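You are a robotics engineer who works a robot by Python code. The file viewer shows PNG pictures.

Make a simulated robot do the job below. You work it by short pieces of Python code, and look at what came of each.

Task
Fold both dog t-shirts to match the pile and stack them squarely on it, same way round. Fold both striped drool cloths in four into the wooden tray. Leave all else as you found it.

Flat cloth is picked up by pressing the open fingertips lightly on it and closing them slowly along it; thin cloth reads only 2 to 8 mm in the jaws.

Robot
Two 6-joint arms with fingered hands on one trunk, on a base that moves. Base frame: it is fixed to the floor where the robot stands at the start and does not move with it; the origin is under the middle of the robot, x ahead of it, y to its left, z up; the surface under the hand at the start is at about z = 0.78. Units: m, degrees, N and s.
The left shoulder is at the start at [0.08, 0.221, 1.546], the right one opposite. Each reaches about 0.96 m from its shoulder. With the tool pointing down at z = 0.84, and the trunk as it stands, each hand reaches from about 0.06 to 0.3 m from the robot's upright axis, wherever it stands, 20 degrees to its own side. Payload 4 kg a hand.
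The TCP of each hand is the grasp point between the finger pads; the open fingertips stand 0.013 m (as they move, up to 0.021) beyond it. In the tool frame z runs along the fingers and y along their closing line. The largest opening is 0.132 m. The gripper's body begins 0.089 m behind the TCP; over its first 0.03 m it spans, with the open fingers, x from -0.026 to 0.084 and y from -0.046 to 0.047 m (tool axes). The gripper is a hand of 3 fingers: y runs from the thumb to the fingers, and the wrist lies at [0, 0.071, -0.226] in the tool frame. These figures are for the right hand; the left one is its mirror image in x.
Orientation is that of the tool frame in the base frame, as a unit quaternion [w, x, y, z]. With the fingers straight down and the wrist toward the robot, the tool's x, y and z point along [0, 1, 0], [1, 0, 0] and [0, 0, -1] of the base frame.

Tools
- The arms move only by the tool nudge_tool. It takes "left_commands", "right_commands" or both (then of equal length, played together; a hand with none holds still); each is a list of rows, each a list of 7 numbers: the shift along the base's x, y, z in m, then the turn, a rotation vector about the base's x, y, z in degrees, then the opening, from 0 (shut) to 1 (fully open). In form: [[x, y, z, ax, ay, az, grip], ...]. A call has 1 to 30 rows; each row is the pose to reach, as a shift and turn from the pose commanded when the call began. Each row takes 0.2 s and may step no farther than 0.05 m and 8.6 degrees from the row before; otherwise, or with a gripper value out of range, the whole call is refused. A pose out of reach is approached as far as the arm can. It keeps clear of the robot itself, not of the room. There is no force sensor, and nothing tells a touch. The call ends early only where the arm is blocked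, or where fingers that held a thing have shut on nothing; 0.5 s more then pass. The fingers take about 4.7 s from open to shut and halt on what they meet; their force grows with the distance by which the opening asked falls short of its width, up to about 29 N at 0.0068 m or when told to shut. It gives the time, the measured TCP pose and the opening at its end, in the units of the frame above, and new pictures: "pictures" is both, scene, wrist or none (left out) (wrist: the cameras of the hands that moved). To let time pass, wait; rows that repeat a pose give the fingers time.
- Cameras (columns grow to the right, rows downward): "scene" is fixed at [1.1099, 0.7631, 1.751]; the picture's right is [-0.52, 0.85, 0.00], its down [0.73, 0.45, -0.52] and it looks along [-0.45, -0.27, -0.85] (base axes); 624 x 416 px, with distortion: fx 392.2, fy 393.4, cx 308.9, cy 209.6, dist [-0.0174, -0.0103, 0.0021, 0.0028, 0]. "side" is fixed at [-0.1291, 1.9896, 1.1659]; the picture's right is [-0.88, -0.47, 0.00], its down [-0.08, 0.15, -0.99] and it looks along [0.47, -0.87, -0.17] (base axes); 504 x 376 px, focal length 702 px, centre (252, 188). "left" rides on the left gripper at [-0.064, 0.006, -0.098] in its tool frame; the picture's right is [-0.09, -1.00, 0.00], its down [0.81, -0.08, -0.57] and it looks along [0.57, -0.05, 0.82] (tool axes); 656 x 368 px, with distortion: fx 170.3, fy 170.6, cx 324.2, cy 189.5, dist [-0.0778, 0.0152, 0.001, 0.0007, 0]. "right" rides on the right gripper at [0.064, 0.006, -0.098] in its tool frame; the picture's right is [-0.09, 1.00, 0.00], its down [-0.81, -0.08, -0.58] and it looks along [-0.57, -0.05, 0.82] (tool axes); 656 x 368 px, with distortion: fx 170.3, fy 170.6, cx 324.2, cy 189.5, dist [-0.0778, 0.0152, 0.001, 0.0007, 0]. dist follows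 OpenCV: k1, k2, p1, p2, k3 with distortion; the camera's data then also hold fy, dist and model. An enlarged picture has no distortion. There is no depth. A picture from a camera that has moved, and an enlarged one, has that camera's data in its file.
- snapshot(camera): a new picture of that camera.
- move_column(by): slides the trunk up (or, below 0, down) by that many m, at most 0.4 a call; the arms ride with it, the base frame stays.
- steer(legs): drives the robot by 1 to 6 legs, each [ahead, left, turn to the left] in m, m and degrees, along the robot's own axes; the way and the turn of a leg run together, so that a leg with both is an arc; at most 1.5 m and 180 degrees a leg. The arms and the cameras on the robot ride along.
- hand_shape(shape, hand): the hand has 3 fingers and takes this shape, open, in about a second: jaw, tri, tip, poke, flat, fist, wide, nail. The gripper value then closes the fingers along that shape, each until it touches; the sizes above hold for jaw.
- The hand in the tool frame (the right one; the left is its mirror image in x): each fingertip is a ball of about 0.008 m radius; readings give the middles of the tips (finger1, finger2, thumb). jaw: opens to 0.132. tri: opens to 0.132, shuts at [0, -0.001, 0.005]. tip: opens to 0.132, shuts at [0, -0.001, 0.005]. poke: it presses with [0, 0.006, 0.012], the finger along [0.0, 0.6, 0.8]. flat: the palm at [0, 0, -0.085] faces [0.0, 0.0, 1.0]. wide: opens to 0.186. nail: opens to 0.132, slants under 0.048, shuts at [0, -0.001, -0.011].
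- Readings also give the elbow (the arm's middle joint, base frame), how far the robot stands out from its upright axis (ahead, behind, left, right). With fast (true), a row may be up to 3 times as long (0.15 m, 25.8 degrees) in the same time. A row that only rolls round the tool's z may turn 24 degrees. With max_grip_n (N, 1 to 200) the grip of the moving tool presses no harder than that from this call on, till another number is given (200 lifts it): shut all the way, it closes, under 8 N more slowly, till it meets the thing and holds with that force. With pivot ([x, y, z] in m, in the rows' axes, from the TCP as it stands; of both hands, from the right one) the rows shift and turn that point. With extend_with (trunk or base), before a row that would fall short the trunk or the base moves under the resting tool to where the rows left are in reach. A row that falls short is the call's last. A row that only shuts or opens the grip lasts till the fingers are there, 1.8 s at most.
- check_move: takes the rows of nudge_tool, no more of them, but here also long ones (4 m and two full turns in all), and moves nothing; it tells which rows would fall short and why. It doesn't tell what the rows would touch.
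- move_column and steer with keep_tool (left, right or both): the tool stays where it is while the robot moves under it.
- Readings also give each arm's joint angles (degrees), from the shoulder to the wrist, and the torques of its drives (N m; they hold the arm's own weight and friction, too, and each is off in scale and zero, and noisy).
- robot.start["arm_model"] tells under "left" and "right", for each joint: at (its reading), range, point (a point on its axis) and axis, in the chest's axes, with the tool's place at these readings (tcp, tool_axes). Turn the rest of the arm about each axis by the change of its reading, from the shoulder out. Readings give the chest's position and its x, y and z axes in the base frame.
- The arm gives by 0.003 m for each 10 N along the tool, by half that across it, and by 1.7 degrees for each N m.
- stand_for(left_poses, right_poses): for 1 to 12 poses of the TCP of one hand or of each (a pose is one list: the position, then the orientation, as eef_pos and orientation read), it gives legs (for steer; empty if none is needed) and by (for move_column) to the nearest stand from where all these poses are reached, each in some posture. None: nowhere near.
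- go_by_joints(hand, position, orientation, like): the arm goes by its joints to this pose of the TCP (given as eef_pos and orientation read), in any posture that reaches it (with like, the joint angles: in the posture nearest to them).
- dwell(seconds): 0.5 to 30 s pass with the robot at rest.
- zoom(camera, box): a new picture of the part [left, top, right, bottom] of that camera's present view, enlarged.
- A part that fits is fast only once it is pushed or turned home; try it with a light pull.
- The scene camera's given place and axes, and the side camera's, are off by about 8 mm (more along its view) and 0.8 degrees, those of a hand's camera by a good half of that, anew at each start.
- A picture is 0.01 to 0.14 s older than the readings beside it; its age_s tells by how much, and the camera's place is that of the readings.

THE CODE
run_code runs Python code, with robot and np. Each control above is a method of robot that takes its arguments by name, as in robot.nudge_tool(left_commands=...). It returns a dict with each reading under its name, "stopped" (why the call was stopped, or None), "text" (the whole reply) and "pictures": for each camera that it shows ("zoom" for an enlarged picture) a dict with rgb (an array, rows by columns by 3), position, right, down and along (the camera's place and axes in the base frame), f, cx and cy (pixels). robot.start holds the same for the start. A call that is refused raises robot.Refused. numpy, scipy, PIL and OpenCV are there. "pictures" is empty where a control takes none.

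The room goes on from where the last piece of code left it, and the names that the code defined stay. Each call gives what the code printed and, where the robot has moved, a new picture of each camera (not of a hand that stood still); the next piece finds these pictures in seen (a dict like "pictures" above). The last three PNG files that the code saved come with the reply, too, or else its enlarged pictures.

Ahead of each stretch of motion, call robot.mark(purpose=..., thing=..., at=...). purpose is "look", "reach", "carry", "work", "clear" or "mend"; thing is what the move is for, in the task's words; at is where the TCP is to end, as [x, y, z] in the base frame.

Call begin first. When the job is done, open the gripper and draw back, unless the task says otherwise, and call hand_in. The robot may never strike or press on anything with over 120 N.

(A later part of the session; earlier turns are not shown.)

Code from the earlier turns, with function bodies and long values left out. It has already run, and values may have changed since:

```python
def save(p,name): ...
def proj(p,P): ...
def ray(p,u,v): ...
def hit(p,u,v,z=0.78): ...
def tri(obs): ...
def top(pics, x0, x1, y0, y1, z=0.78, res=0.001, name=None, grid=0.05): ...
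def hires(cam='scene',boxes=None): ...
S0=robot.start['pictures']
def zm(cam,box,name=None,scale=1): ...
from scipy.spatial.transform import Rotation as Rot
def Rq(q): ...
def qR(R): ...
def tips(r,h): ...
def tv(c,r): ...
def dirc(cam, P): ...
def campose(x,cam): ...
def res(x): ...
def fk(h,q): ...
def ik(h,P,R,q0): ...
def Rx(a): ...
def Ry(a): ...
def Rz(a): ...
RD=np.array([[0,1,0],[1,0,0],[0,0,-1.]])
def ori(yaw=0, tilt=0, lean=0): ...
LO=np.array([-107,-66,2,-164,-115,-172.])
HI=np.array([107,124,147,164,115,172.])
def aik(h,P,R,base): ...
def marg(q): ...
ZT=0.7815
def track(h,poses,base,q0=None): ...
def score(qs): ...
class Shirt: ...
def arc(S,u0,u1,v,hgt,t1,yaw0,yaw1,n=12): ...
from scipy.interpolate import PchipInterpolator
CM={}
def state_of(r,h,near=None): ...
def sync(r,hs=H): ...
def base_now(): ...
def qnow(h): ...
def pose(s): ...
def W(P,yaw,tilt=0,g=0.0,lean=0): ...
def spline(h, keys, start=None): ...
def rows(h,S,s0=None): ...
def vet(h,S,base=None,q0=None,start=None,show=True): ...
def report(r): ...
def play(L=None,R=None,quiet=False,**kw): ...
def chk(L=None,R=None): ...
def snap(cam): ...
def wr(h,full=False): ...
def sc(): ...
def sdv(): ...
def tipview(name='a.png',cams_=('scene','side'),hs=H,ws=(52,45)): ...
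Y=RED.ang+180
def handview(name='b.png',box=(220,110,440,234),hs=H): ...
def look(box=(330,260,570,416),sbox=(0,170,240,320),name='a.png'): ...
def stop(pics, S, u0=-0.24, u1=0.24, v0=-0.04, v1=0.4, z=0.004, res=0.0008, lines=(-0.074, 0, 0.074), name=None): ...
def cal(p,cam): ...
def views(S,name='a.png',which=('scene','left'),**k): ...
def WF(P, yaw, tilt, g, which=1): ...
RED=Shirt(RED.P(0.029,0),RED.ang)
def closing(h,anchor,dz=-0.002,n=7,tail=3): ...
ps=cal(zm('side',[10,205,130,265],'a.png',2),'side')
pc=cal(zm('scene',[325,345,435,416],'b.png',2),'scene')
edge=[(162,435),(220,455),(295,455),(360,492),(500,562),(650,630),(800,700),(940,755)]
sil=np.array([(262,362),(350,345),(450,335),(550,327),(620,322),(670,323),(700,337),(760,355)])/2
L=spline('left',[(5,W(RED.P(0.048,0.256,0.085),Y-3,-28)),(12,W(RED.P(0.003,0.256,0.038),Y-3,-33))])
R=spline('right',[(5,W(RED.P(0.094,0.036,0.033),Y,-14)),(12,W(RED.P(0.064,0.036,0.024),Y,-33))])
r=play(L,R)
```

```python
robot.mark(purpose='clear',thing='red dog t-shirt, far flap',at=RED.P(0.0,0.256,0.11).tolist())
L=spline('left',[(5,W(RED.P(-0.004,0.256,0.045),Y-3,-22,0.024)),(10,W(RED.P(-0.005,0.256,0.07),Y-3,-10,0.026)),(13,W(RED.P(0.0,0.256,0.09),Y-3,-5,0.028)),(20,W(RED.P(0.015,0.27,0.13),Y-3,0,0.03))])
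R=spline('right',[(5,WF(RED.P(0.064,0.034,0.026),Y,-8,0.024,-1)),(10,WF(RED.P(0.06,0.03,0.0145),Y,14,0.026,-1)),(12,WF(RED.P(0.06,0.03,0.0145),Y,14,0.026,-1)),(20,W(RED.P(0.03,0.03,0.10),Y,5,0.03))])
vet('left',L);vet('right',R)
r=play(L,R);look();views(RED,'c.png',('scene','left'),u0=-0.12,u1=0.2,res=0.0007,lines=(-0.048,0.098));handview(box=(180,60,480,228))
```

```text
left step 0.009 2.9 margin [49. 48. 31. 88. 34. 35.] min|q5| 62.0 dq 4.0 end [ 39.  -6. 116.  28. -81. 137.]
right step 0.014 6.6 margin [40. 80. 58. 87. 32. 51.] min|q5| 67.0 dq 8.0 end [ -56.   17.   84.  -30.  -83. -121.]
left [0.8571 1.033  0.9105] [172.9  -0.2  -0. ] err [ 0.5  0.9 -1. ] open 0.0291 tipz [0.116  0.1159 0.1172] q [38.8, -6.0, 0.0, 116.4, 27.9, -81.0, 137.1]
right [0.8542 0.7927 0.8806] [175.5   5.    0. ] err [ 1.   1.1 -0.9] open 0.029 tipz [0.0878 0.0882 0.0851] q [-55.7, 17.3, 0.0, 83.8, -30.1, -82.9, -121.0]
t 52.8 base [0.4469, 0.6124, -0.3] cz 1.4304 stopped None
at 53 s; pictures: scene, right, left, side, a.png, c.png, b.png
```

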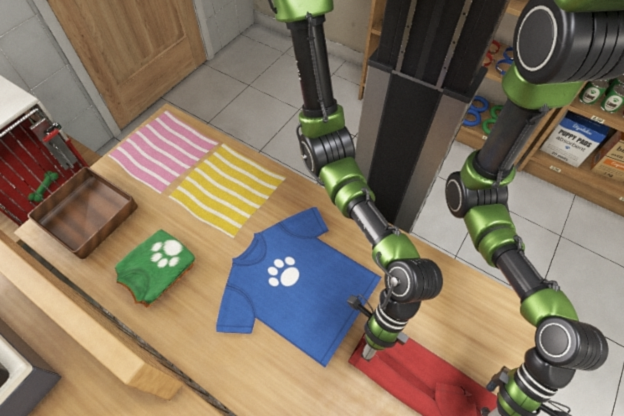

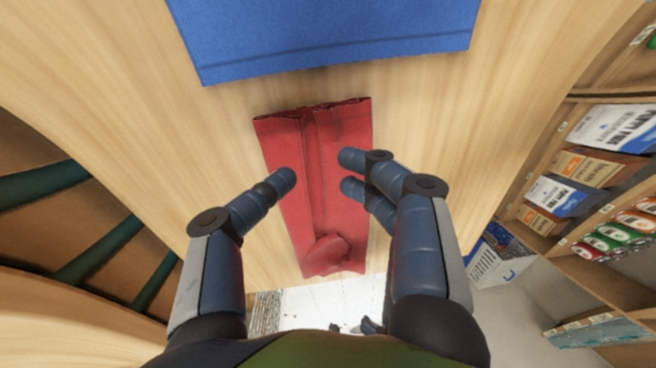

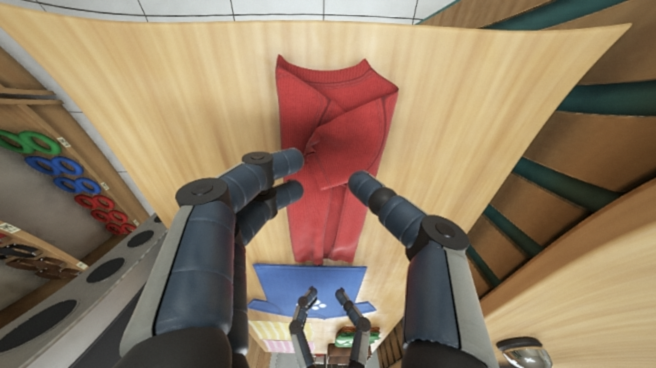

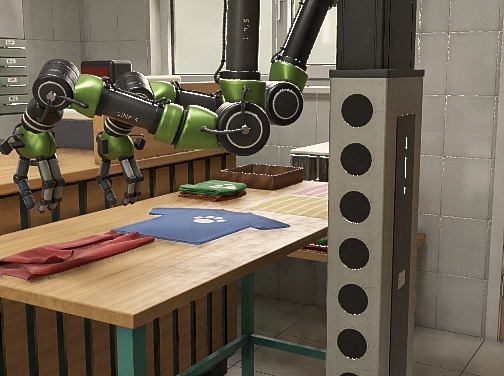

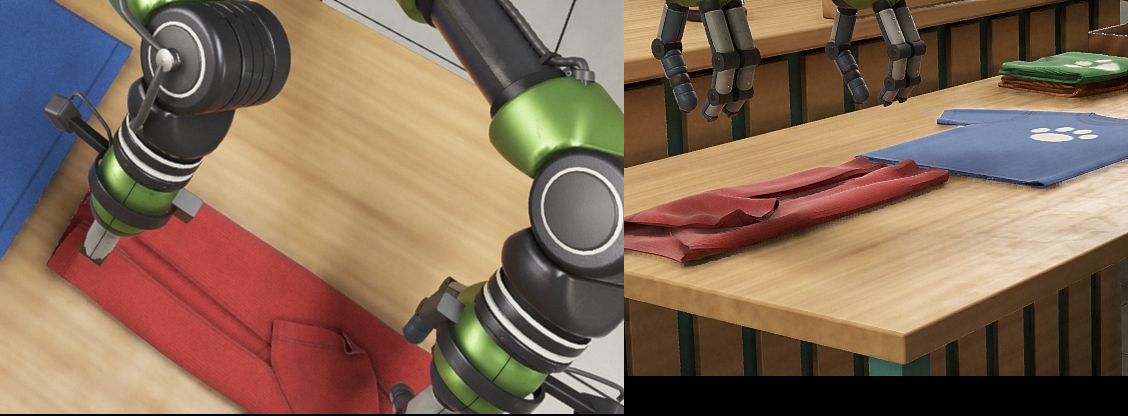

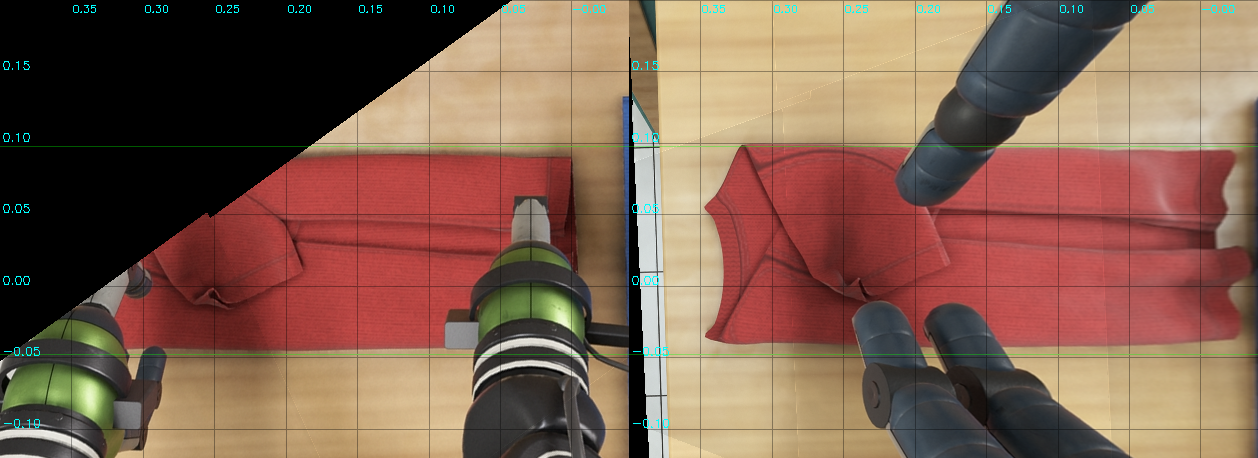

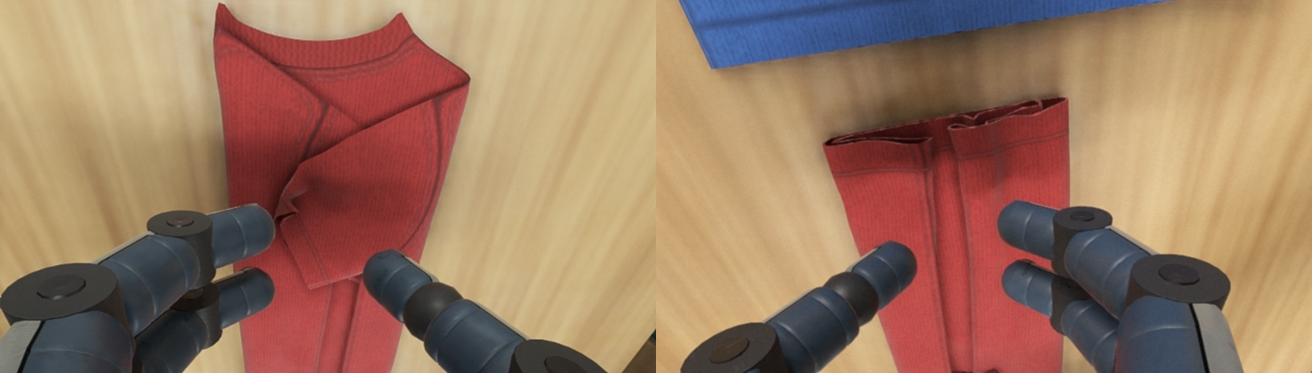

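```python
RED=Shirt(RED.P(0.027,0),RED.ang);YH=RED.ang-90
L=spline('left',[(12,W([0.86,0.98,0.90],84,8,0.03)),(23,W([0.87,0.88,0.895],0,28,0.032)),(33,W(RED.P(0.004,0.03,0.085),-76,10,0.032)),(38,W(RED.P(0.004,0.0175,0.05),YH,0,0.032))])
R=spline('right',[(16,W([0.74,0.46,0.93],160,0,0.03))])
qs=vet('left',L);vet('right',R)
def half(S,u,v0,v1,top_,h1,yaw,t1,n=24,sg=1):
    out=[]
    for s in np.linspace(0,1,n+1)[1:]:
        a=np.pi*s
        out.append(W(S.P(u,v0+(v1-v0)*(1-np.cos(a))/2,0.012+(h1-0.012)*s+(top_-0.006-h1/2)*np.sin(a)),yaw,t1*s,0))
    return np.array(out)
F=half(RED,0.002,0.035,0.31,0.155,0.036,YH,40)
vet('left',np.vstack([L,F]))
PILE=Shirt((0.884,0.228),-7.3-90) # v runs from the fold to the collar
for b in [(0.44,0.2,0,1.43),(0.35,0.2,0,1.43),(0.3,0.2,0,1.43),(0.44,0.2,0,1.55),(0.4,0.2,0,1.35)]:
    P=[(PILE.P(0,0.17-0.15*s,0.21-0.15*s*s),ori(-7.3,25+35*s)) for s in np.linspace(0,1,8)]
    q=track('left',P,b);print(b,None if q is None else np.minimum(q-LO,HI-q).min(0).round())
sd=cal(S0['side'],'side');scn=cal(S0['scene'],'scene')
print('partition top near corner',tri([(sd,103,85),(scn,125,383)]),'bottom',tri([(sd,104,163),(scn,182,382)]))
chk(L,R if len(R)==len(L) else np.vstack([R]+[R[-1]]*(len(L)-len(R))))
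```

```text
left step 0.011 9.8 margin [ 68.  55.  28. 124. -14.  35.] min|q5| 81.0 dq 8.0 end [ -21.   -6.  103.  -40. -106.  -81.]
right step 0.033 1.5 margin [ 51.  34.   8. 131.  25.  42.] min|q5| 81.0 dq 5.0 end [ -33.  -32.  139.  -31.  -81. -130.]
left step 0.027 9.8 margin [ 64.  55.  28. 124. -14.  35.] min|q5| 81.0 dq 8.0 end [  43.   16.   72.   -0.  -88. -137.]
(0.44, 0.2, 0, 1.43) [ 69.  51.  37. 154. -13. 140.]
(0.35, 0.2, 0, 1.43) [ 78.  63.  51. 156.  -3. 149.]
(0.3, 0.2, 0, 1.43) [ 82.  68.  34. 158.   4. 153.]
(0.44, 0.2, 0, 1.55) [ 69.  57.  56. 151.   5. 135.]
(0.4, 0.2, 0, 1.35) [ 74.  56.  32. 155. -20. 147.]
partition top near corner (array([1.17186163, 0.48113105, 1.11651988]), [np.float64(0.014124805612957347), np.float64(0.014124805612957416)]) bottom (array([1.14472014, 0.496834  , 0.9072989 ]), [np.float64(0.0014520165561030603), np.float64(0.0014520165561031292)])
left hand would fall short: row 8, 9, 10, 11, 12, 13, 14, 15, 16, 17, 18, 19, 20, 21, 22, 23, 24, 25, 26, 27, 28, 29, 30 (row 8: joint 5 at its end (1 is at the shoulder); short by 0.002 m and 5.0 degrees; no clear posture reaches the last pose from here; it does with the base 0.1 m ahead and 0.0 to the left and the trunk moved by 0.15; with extend_with the robot looks for a place from which the rows are in reach)
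left fingertips at the last pose, as now bent (base frame): [[0.84, 0.758, 0.826], [0.864, 0.757, 0.826], [0.856, 0.804, 0.827]]
right fingertips at the last pose, as now bent (base frame): [[0.716, 0.457, 0.925], [0.724, 0.48, 0.925], [0.763, 0.453, 0.926]]
at 53 s; pictures: scene, side
```

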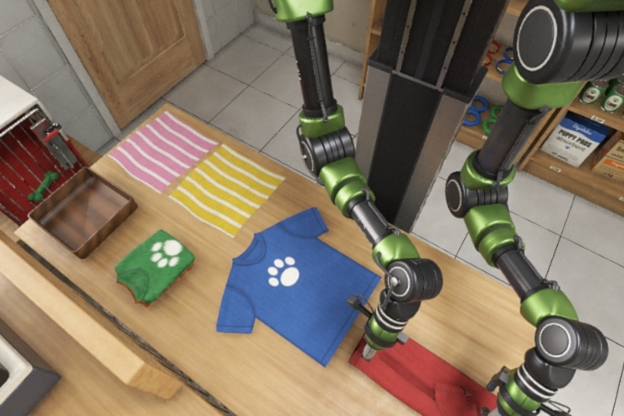

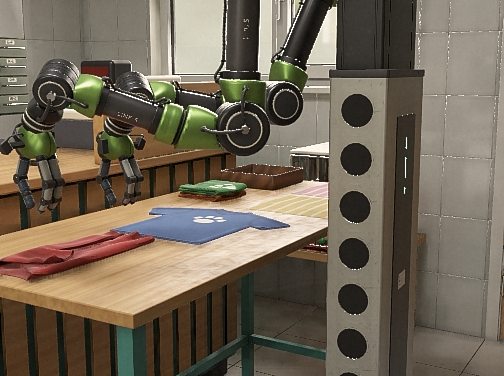

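```python
def toS(P,R,g,near):
    yaw,lean,mt=Rot.from_matrix(R@RD.T).as_euler('ZXY',degrees=True);yaw+=360*round((near-yaw)/360)
    return np.r_[P,yaw,-mt,lean,g]
def pitched(S,keys,head=0):
    # add a forward pitch (deg, about the horizontal across heading) along a path
    t=[-1e3]+[k for k,_ in keys]+[1e3];v=[keys[0][1]]+[b for _,b in keys]+[keys[-1][1]]
    B=PchipInterpolator(t,v)(np.arange(1,len(S)+1))
    return np.array([toS(s[:3],Rz(head)@Ry(-b)@Rz(-head)@pose(s)[1],s[6],s[3]) for s,b in zip(S,B)])
def padto(S,n): return np.vstack([S]+[S[-1]]*(n-len(S))) if len(S)<n else S
L=spline('left',[(3,W([0.86,1.025,0.91],158,0,0.03)),(21,W([0.92,0.90,0.89],26,0,0.032)),(36,W(RED.P(0.01,0.03,0.07),-84,0,0.032)),(40,W(RED.P(0.004,0.0175,0.05),YH,0,0.032))])
L=pitched(L,[(0,0),(5,0),(15,22),(24,37),(32,22),(40,0)],5)
R=padto(spline('right',[(16,W([0.78,0.46,0.91],160,0,0.03))]),40)
qs=vet('left',L);vet('right',R);chk(L,R)
```

```text
left step 0.01 8.7 margin [ 67.  54.  31. 118.  -1.  35.] min|q5| 81.0 dq 7.0 end [ -21.   -6.  103.  -40. -106.  -81.]
right step 0.032 1.5 margin [ 51.  40.  15. 132.  28.  38.] min|q5| 78.0 dq 5.0 end [ -27.  -26.  132.  -29.  -78. -134.]
left hand would fall short: row 20, 21, 22, 23, 24, 25, 26, 27, 28, 29, 30 (row 20: joint 6 at its end (1 is at the shoulder); short by 0.01 m and 159.0 degrees; no clear posture reaches the last pose from here; it does with the base 0.1 m ahead and 0.0 to the left and the trunk moved by 0.15; with extend_with the robot looks for a place from which the rows are in reach)
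left fingertips at the last pose, as now bent (base frame): [[0.84, 0.758, 0.826], [0.864, 0.757, 0.826], [0.856, 0.804, 0.827]]
right fingertips at the last pose, as now bent (base frame): [[0.756, 0.457, 0.905], [0.764, 0.48, 0.905], [0.803, 0.453, 0.906]]
at 53 s; pictures: scene, side
```

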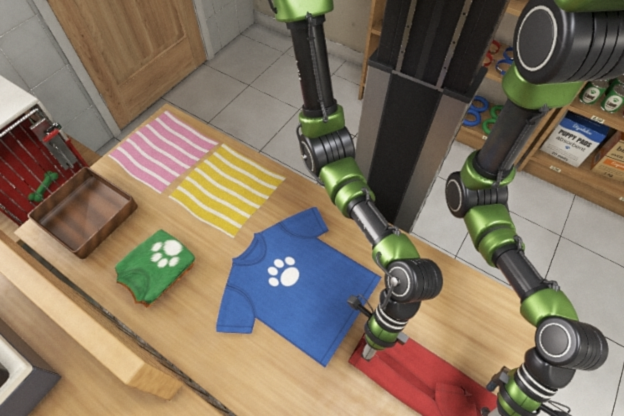

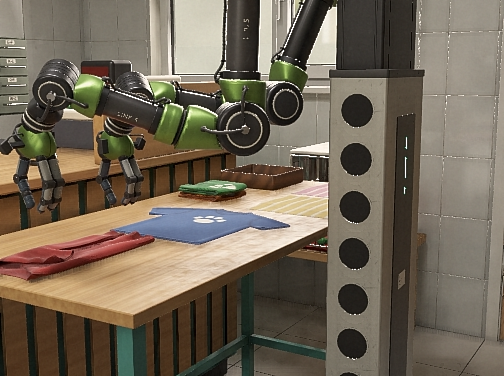

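```python
L=spline('left',[(3,W([0.86,1.025,0.91],158,0,0.03)),(22,W([0.93,0.90,0.885],26,0,0.032)),(38,W(RED.P(0.01,0.03,0.07),-84,0,0.032)),(42,W(RED.P(0.004,0.0175,0.05),YH,0,0.032))])
L=pitched(L,[(0,0),(5,0),(15,25),(25,41),(33,27),(42,0)],5)
R=padto(spline('right',[(16,W([0.78,0.46,0.91],160,0,0.03))]),42)
qs=vet('left',L);print(qs[:,4].round())
if score(qs)>1.5:
    robot.mark(purpose='reach',thing='red dog t-shirt, middle of the hem',at=RED.P(0.004,0.0175,0.012).tolist())
    r=play(L,R);look();views(RED,'c.png',('scene','left'),u0=-0.15,u1=0.15,v0=-0.08,res=0.0007,lines=(-0.07,0,0.07));handview(hs=('left',))
```

```text
left step 0.01 8.2 margin [ 67.  53.  31. 118.   4.  35.] min|q5| 81.0 dq 7.0 end [ -21.   -6.  103.  -40. -106.  -81.]
[ -81.  -82.  -85.  -88.  -91.  -94.  -97.  -99. -101. -103. -105. -106.
 -107. -108. -109. -110. -111. -111. -111. -110. -109. -107. -106. -104.
 -103. -102. -102. -102. -103. -104. -105. -105. -106. -106. -106. -106.
 -107. -107. -108. -108. -107. -106. -106.]
left [0.8544 0.7795 0.8311] [-94.5   0.1   0.3] err [ 1.2  0.4 -0.4] open 0.031 tipz [0.036  0.0366 0.0373] q [-20.8, -5.8, 0.0, 102.7, -39.7, -105.6, -81.5]
right [0.781  0.4606 0.9096] [1.6e+02 2.0e-01 1.0e-01] err [ 1.   0.6 -0.4] open 0.029 tipz [0.1149 0.1153 0.1161] q [-26.4, -25.4, 0.0, 131.8, -28.3, -78.0, -134.9]
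t 62.7 base [0.4469, 0.6124, -0.3] cz 1.4304 stopped None
at 63 s; pictures: scene, right, left, side, a.png, c.png, b.png
```

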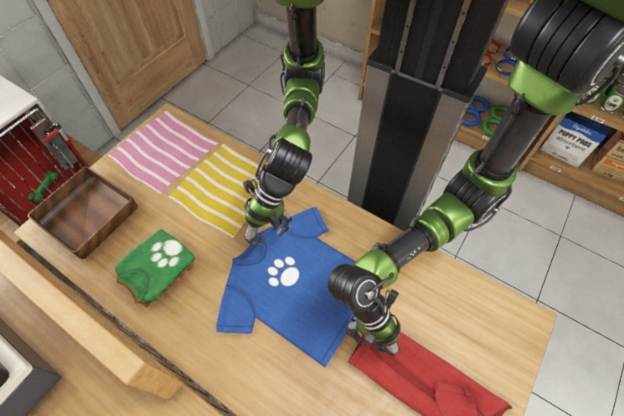

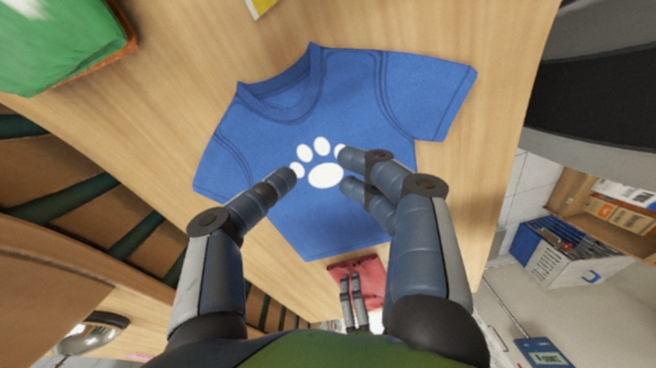

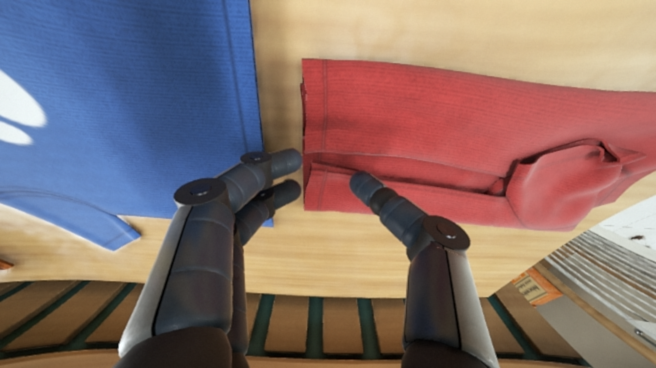

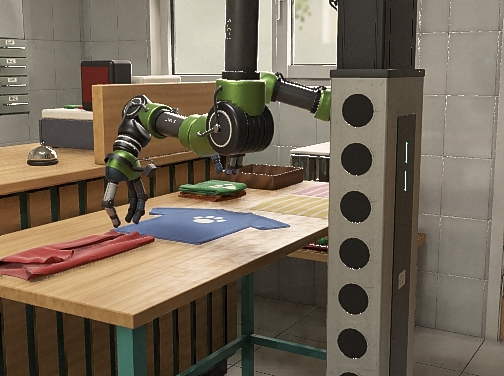

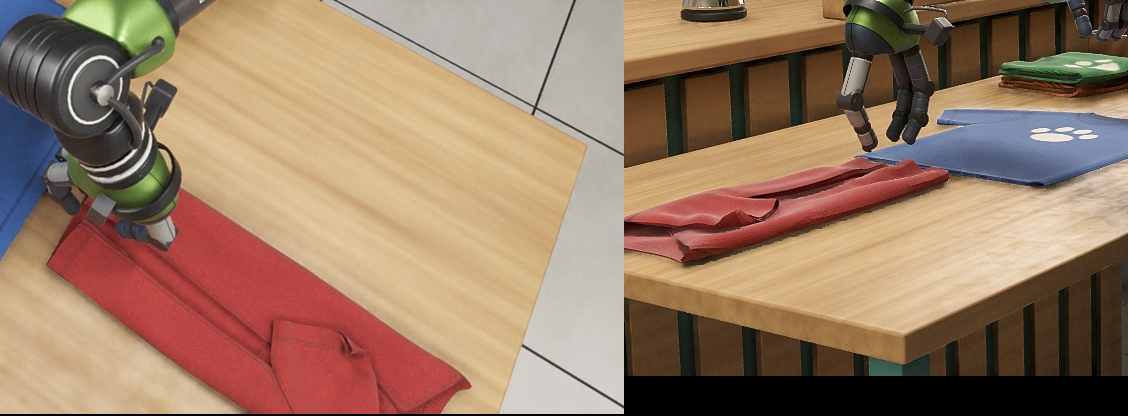

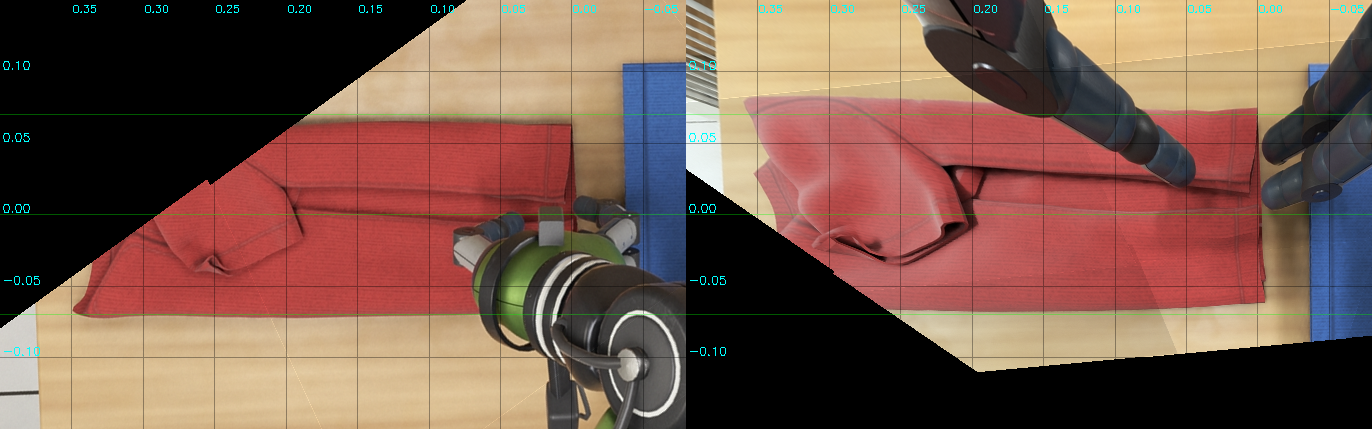

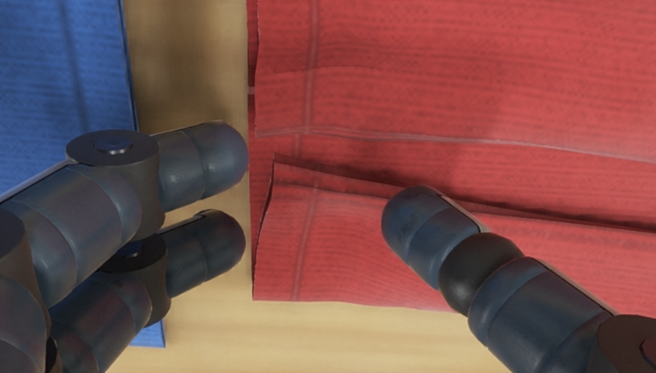

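```python
def closing(h,anchor,dz=-0.003,n=8,tail=2,start=None):
    s=(CM[h] if start is None else start).copy();g0=s[6];yv=pose(s)[1][:,1];yv=yv*[1,1,0];yv/=np.linalg.norm(yv)
    full=(g0/2+0.0085-(0.004 if anchor>0 else 0.007)+0.003)
    out=[]
    for k in range(1,n+1):
        b=s.copy();b[6]=g0*(1-k/n);b[:3]+=-anchor*yv*full*k/n;b[2]+=dz*min(1,0.5+0.5*k/n);out.append(b)
    return np.array(out+[out[-1]]*tail)
L=spline('left',[(6,W(RED.P(0.004,0.016,0.012),YH,0,0.032))])
r=play(np.vstack([L,closing('left',1,start=L[-1])]));print(r['left_fingertips'],RED.uv(CM['left']))
handview('a.png',hs=('left',))
robot.mark(purpose='work',thing='red dog t-shirt, fold hem up to collar',at=RED.P(0.002,0.31,0.036).tolist())
L=spline('left',[(6,W(RED.P(0.004,0.048,0.06),YH,5))])
r=play(L);handview(hs=('left',));look(name='c.png')
```

```text
left [0.8559 0.8002 0.7922] [-94.4   0.3   0.1] err [ 1.  -0.8  1.7] open 0.0115 tipz [-0.0001  0.0009  0.004 ] q [-17.2, -6.1, 0.0, 96.6, -39.0, -98.5, -80.2]
right [0.7805 0.4602 0.9097] [1.6e+02 2.0e-01 1.0e-01] err [ 0.5  0.2 -0.3] open 0.029 tipz [0.115  0.1154 0.1162] q [-26.4, -25.4, 0.0, 131.8, -28.3, -78.0, -134.9]
t 66.0 base [0.4469, 0.6124, -0.3] cz 1.4305 stopped None
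[[-0.0116, 0.009, 0.0028], [0.012, 0.0087, 0.0019], [0.0001, -0.0068, -0.0013]] [0.004  0.0395]
left [0.8564 0.8104 0.8408] [-94.4   4.8   0.1] err [ 0.8  0.9 -0.7] open 0.0114 tipz [0.0493 0.0502 0.052 ] q [-12.6, -7.2, 0.0, 106.6, -35.8, -102.4, -88.5]
right [0.7809 0.4606 0.9096] [1.6e+02 2.0e-01 1.0e-01] err [ 0.9  0.6 -0.4] open 0.029 tipz [0.1149 0.1153 0.1161] q [-26.4, -25.4, 0.0, 131.8, -28.3, -78.0, -134.9]
t 67.9 base [0.4469, 0.6124, -0.3] cz 1.4304 stopped None
at 69 s; pictures: scene, left, side, a.png, b.png, c.png
```

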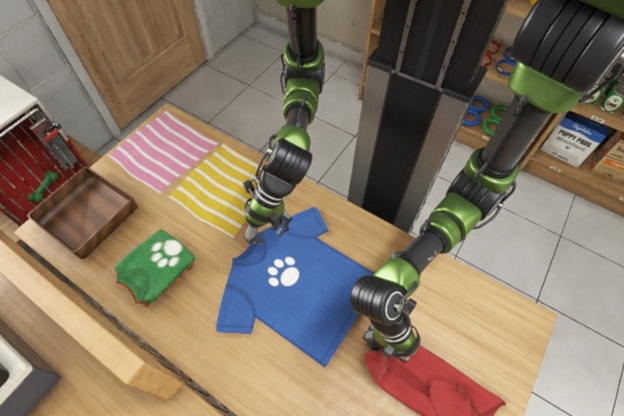

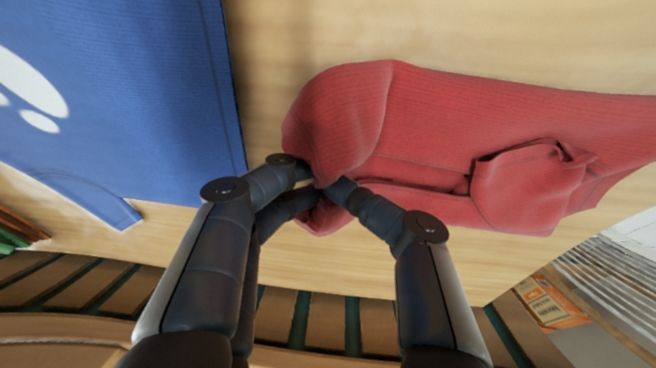

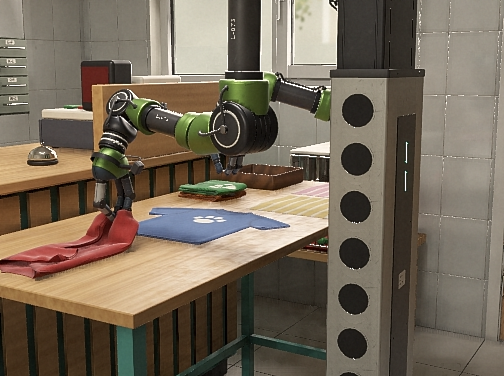

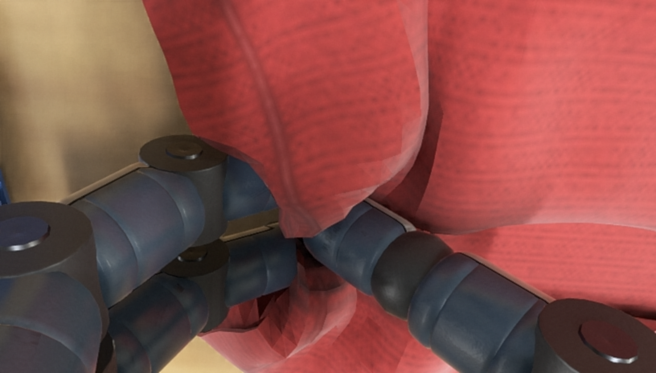

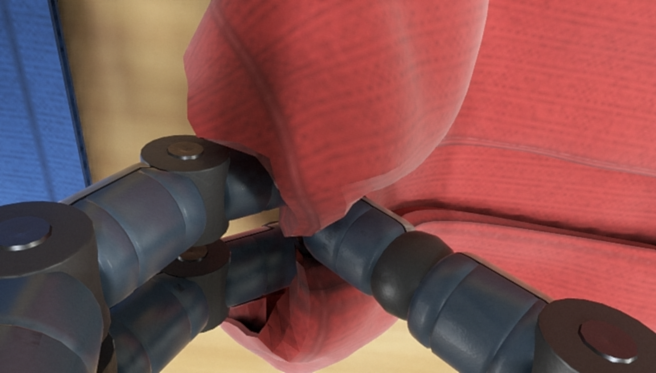

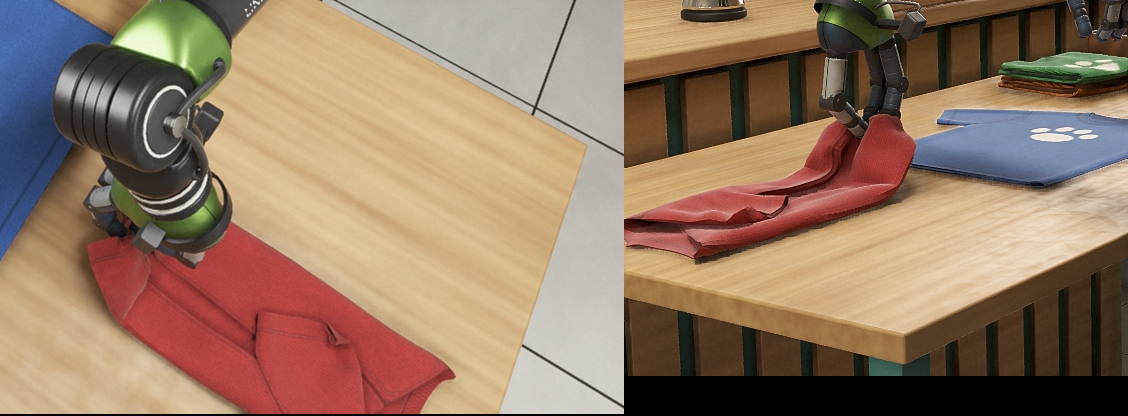

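```python
L=spline('left',[(6,W(RED.P(0.003,0.085,0.125),YH,13)),(13,W(RED.P(0.002,0.18,0.15),YH,25))])
vet('left',L)
r=play(L);look();views(RED,'c.png',('scene','left'),u0=-0.15,u1=0.15,v0=-0.0,res=0.0007,lines=(-0.07,0,0.07));handview(hs=('left',),box=(150,40,550,264))
```

```text
left step 0.019 2.3 margin [ 84.  58.  29. 128.   8.  50.] min|q5| 102.0 dq 5.0 end [  23.    0.  115.  -14. -107. -122.]
left [0.8647 0.9417 0.9306] [-94.2  24.8   0.1] err [ 1.   0.5 -0.9] open 0.0109 tipz [0.1423 0.1417 0.1394] q [22.4, 0.5, 0.0, 114.4, -14.1, -107.5, -121.7]
right [0.7811 0.4611 0.9096] [1.6e+02 2.0e-01 1.0e-01] err [ 1.1  1.1 -0.4] open 0.029 tipz [0.1149 0.1153 0.1161] q [-26.4, -25.4, 0.0, 131.8, -28.3, -78.0, -134.9]
t 76.0 base [0.4469, 0.6124, -0.3] cz 1.4304 stopped None
at 77 s; pictures: scene, left, side, a.png, c.png, b.png
```

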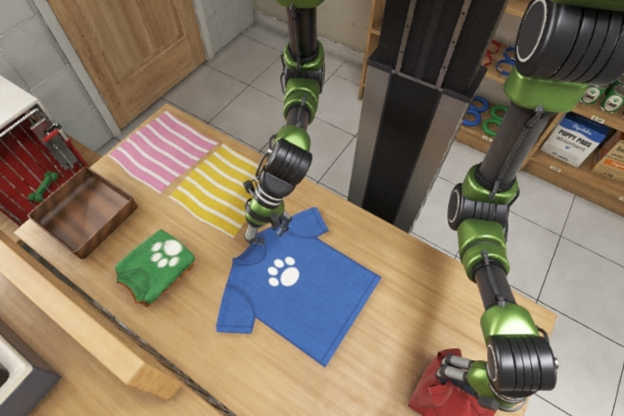

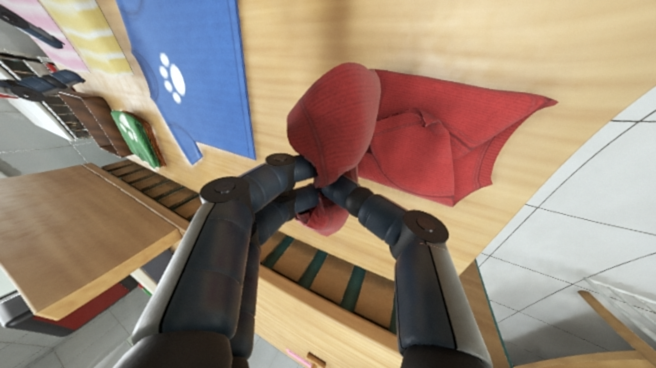

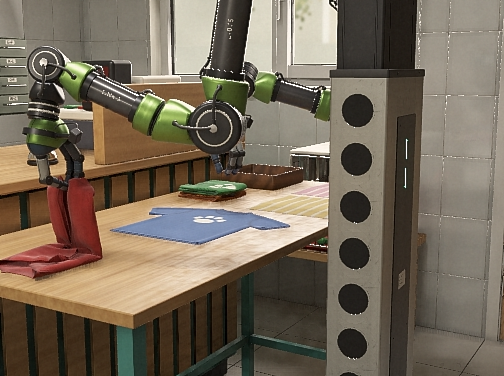

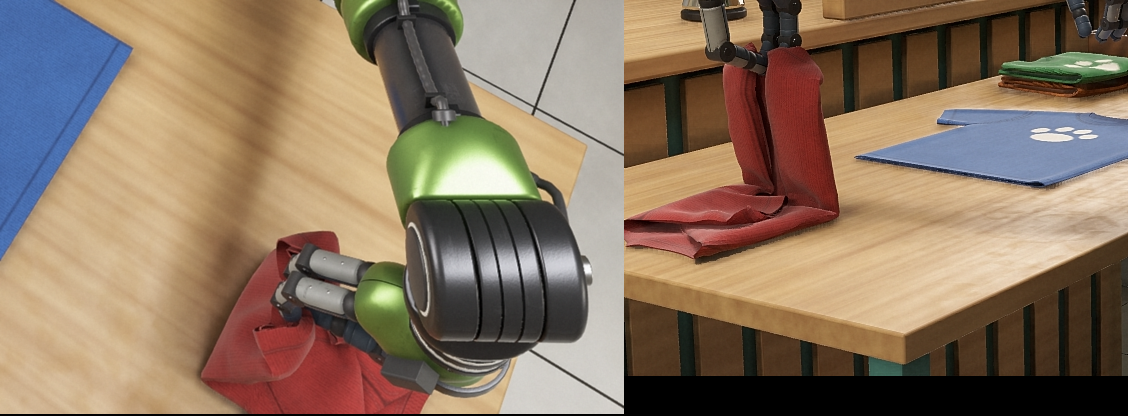

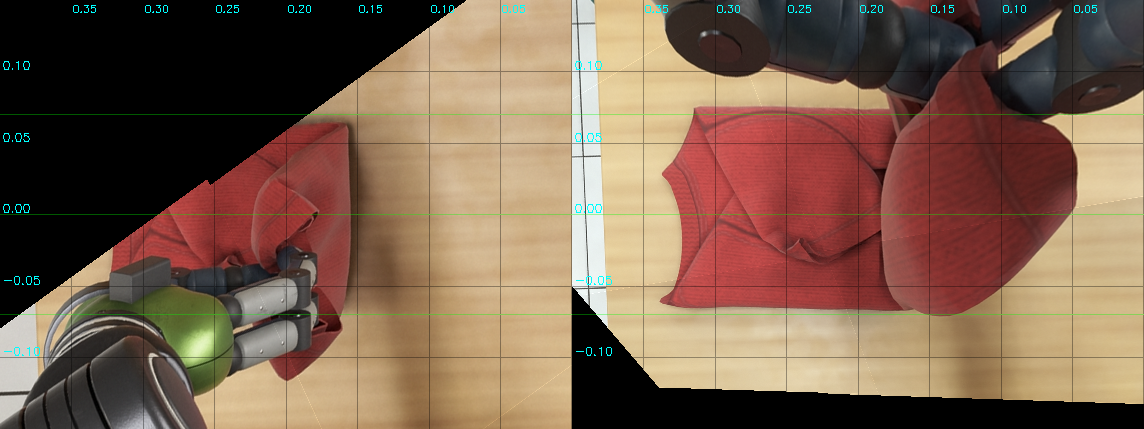

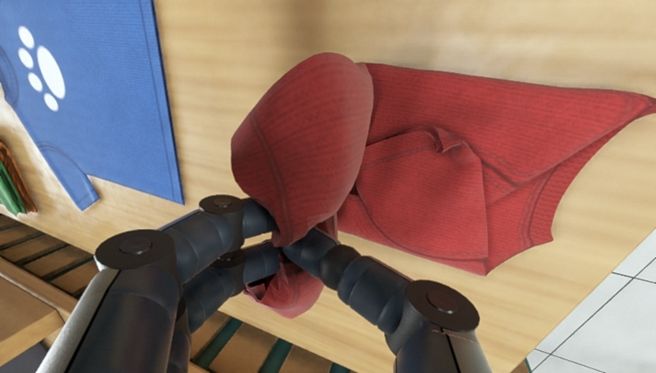

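```python
L=spline('left',[(6,W(RED.P(0.002,0.262,0.115),YH,34)),(13,W(RED.P(0.002,0.305,0.042),YH,42))])
vet('left',L)
r=play(L);look();views(RED,'c.png',('scene','left'),u0=-0.15,u1=0.15,v0=0.05,res=0.0005,lines=(-0.07,0,0.07));handview(hs=('left',),box=(150,40,550,264))
```

```text
left step 0.02 2.0 margin [ 63.  66.  32. 150.   8.  34.] min|q5| 90.0 dq 5.0 end [  44.   16.   72.    1.  -90. -138.]
left [0.8741 1.0669 0.8229] [-94.5  42.    0. ] err [ 0.8  1.  -0.6] open 0.0106 tipz [0.0373 0.0365 0.0305] q [43.2, 16.7, 0.0, 72.5, 1.4, -90.4, -137.5]
right [0.781  0.4615 0.9097] [1.6e+02 1.0e-01 2.0e-01] err [ 1.   1.5 -0.3] open 0.029 tipz [0.115  0.1153 0.1162] q [-26.5, -25.5, 0.0, 131.9, -28.4, -78.0, -134.9]
t 79.9 base [0.4469, 0.6124, -0.3] cz 1.4304 stopped None
at 81 s; pictures: scene, left, side, a.png, c.png, b.png
```

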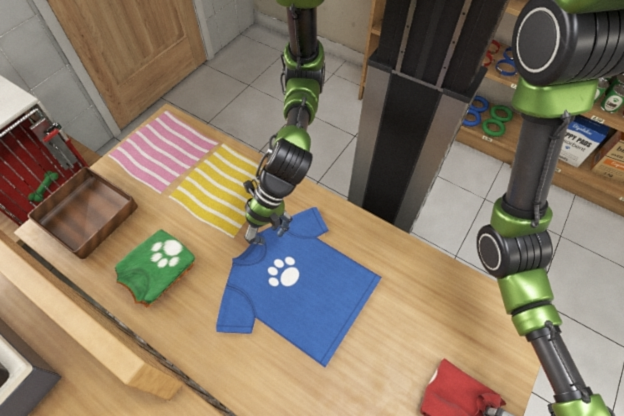

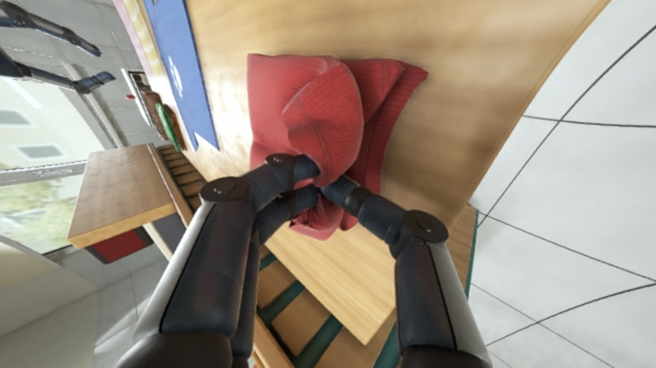

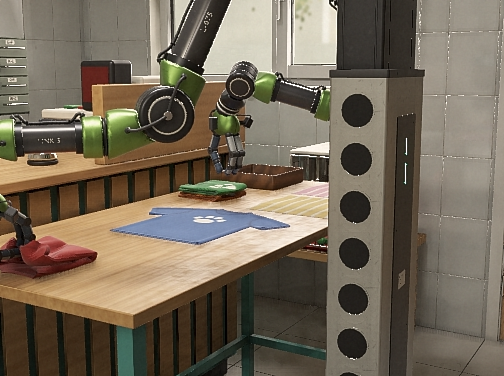

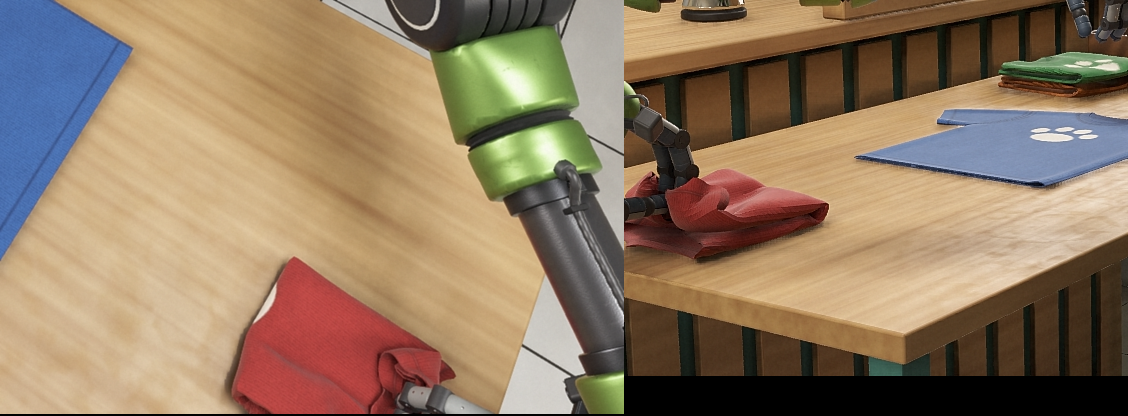

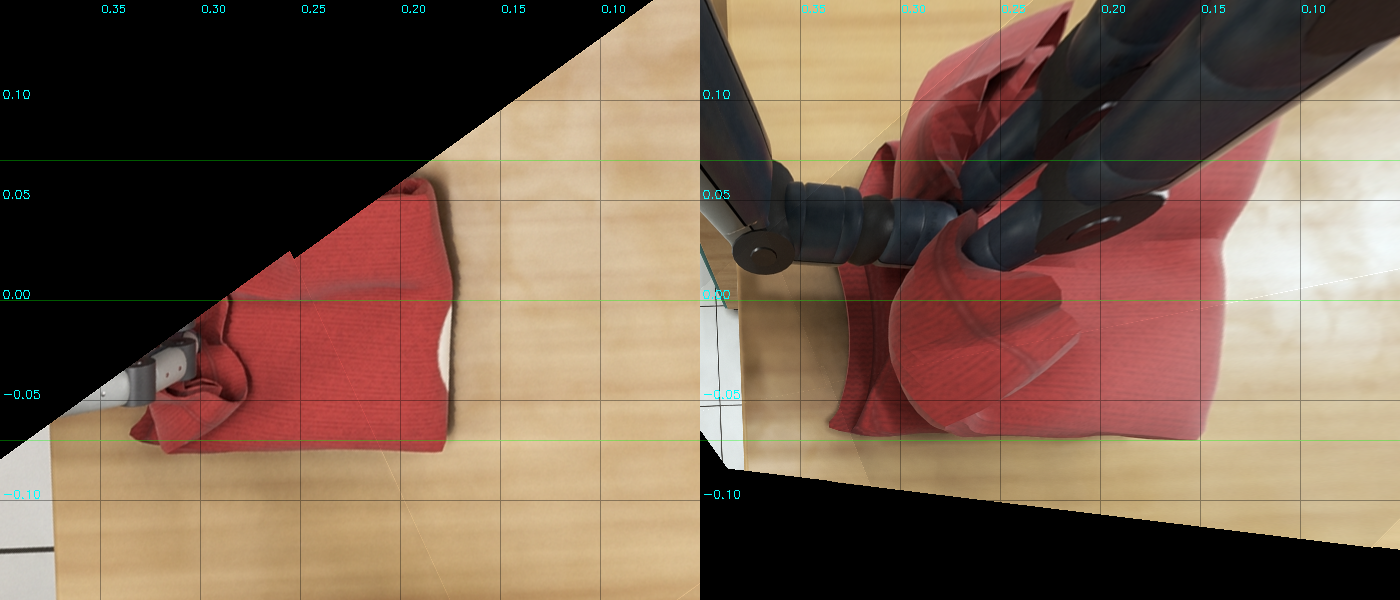

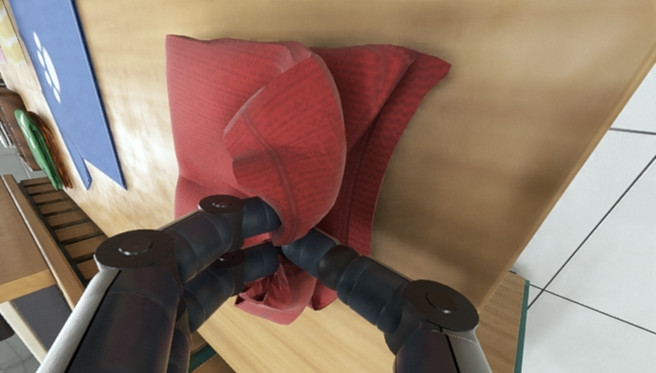

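```python
robot.mark(purpose='clear',thing='red dog t-shirt, hem',at=RED.P(0.002,0.33,0.04).tolist())
L=spline('left',[(7,WF(RED.P(0.002,0.299,0.046),YH,24,0.032))])
vet('left',L)
r=play(L);look(box=(410,340,524,416),sbox=(0,205,120,295));handview(hs=('left',),box=(200,40,500,264))
```

```text
left step 0.004 3.8 margin [ 63.  76.  63. 152.  25.  34.] min|q5| 83.0 dq 3.0 end [  39.   10.   84.  -12.  -83. -133.]
left [0.8758 1.0852 0.8216] [-94.5  24.    0. ] err [ 1.1  1.  -0.5] open 0.0307 tipz [0.0364 0.0375 0.0188] q [38.6, 10.3, 0.0, 84.2, -11.7, -83.5, -132.6]
right [0.781  0.4613 0.9097] [1.6e+02 2.0e-01 1.0e-01] err [ 1.   1.3 -0.3] open 0.029 tipz [0.115  0.1154 0.1162] q [-26.5, -25.5, 0.0, 131.9, -28.4, -78.0, -134.9]
t 83.3 base [0.4469, 0.6124, -0.3] cz 1.4304 stopped None
at 83 s; pictures: scene, left, side, a.png, b.png
```

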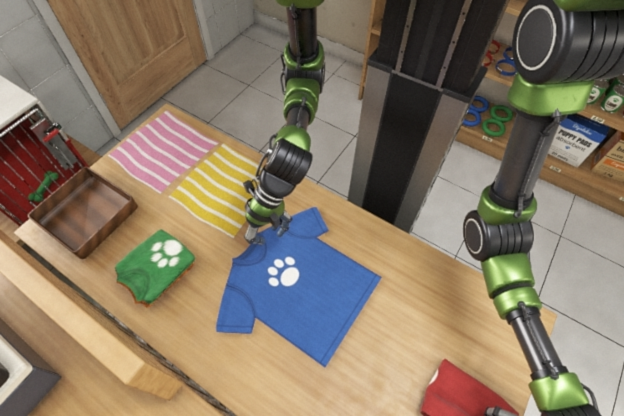

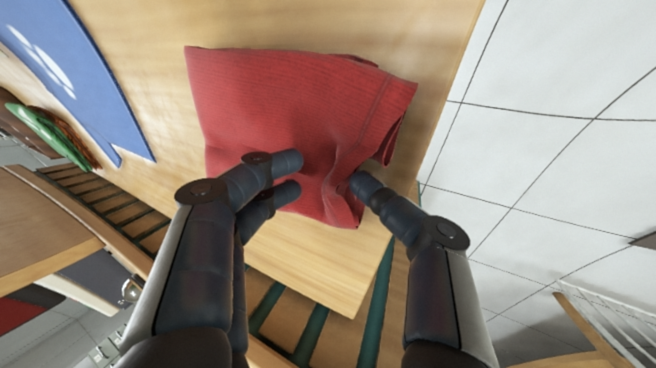

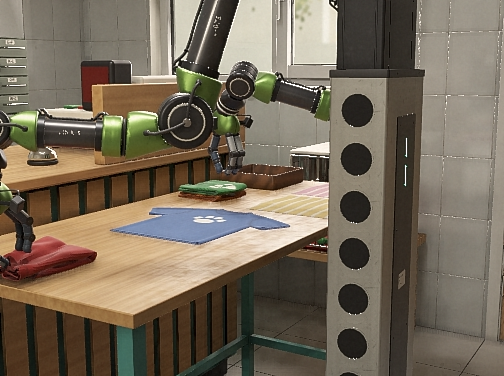

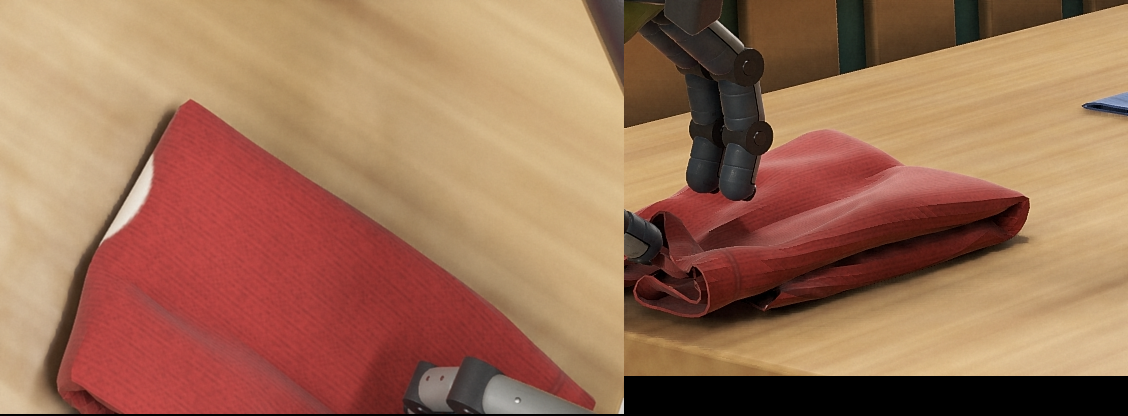

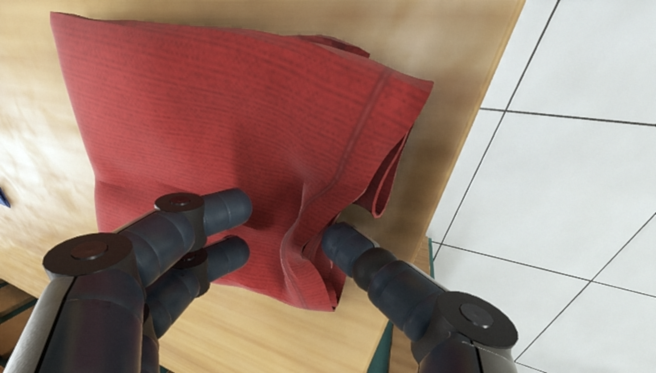

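```python
L=spline('left',[(4,W(RED.P(0.002,0.345,0.05),YH,20,0.032)),(8,W(RED.P(0.0,0.33,0.095),YH,14,0.036)),(17,W(RED.P(0.0,0.2,0.105),YH,2,0.045))])
vet('left',L)
r=play(L);look(box=(410,340,524,416),sbox=(0,205,120,295));views(RED,'c.png',('scene','left'),u0=-0.15,u1=0.15,v0=0.05,z=0.015,res=0.0005,lines=(-0.07,0,0.07));handview(hs=('left',),box=(200,40,560,264))
```

```text
left step 0.02 1.8 margin [ 67.  60.  35. 127.  22.  39.] min|q5| 82.0 dq 4.0 end [  12.   -6.  112.  -37.  -93. -112.]
left [0.8643 0.9622 0.8863] [-94.2   2.3   0.1] err [ 1.1  0.9 -0.2] open 0.0437 tipz [0.0918 0.0928 0.0918] q [11.7, -5.6, 0.0, 112.3, -36.1, -93.7, -112.3]
right [0.7809 0.4609 0.9096] [1.6e+02 2.0e-01 1.0e-01] err [ 0.9  0.9 -0.4] open 0.029 tipz [0.1149 0.1153 0.1161] q [-26.4, -25.4, 0.0, 131.8, -28.3, -78.0, -134.9]
t 87.2 base [0.4469, 0.6124, -0.3] cz 1.4304 stopped None
at 87 s; pictures: scene, left, side, a.png, c.png, b.png
```

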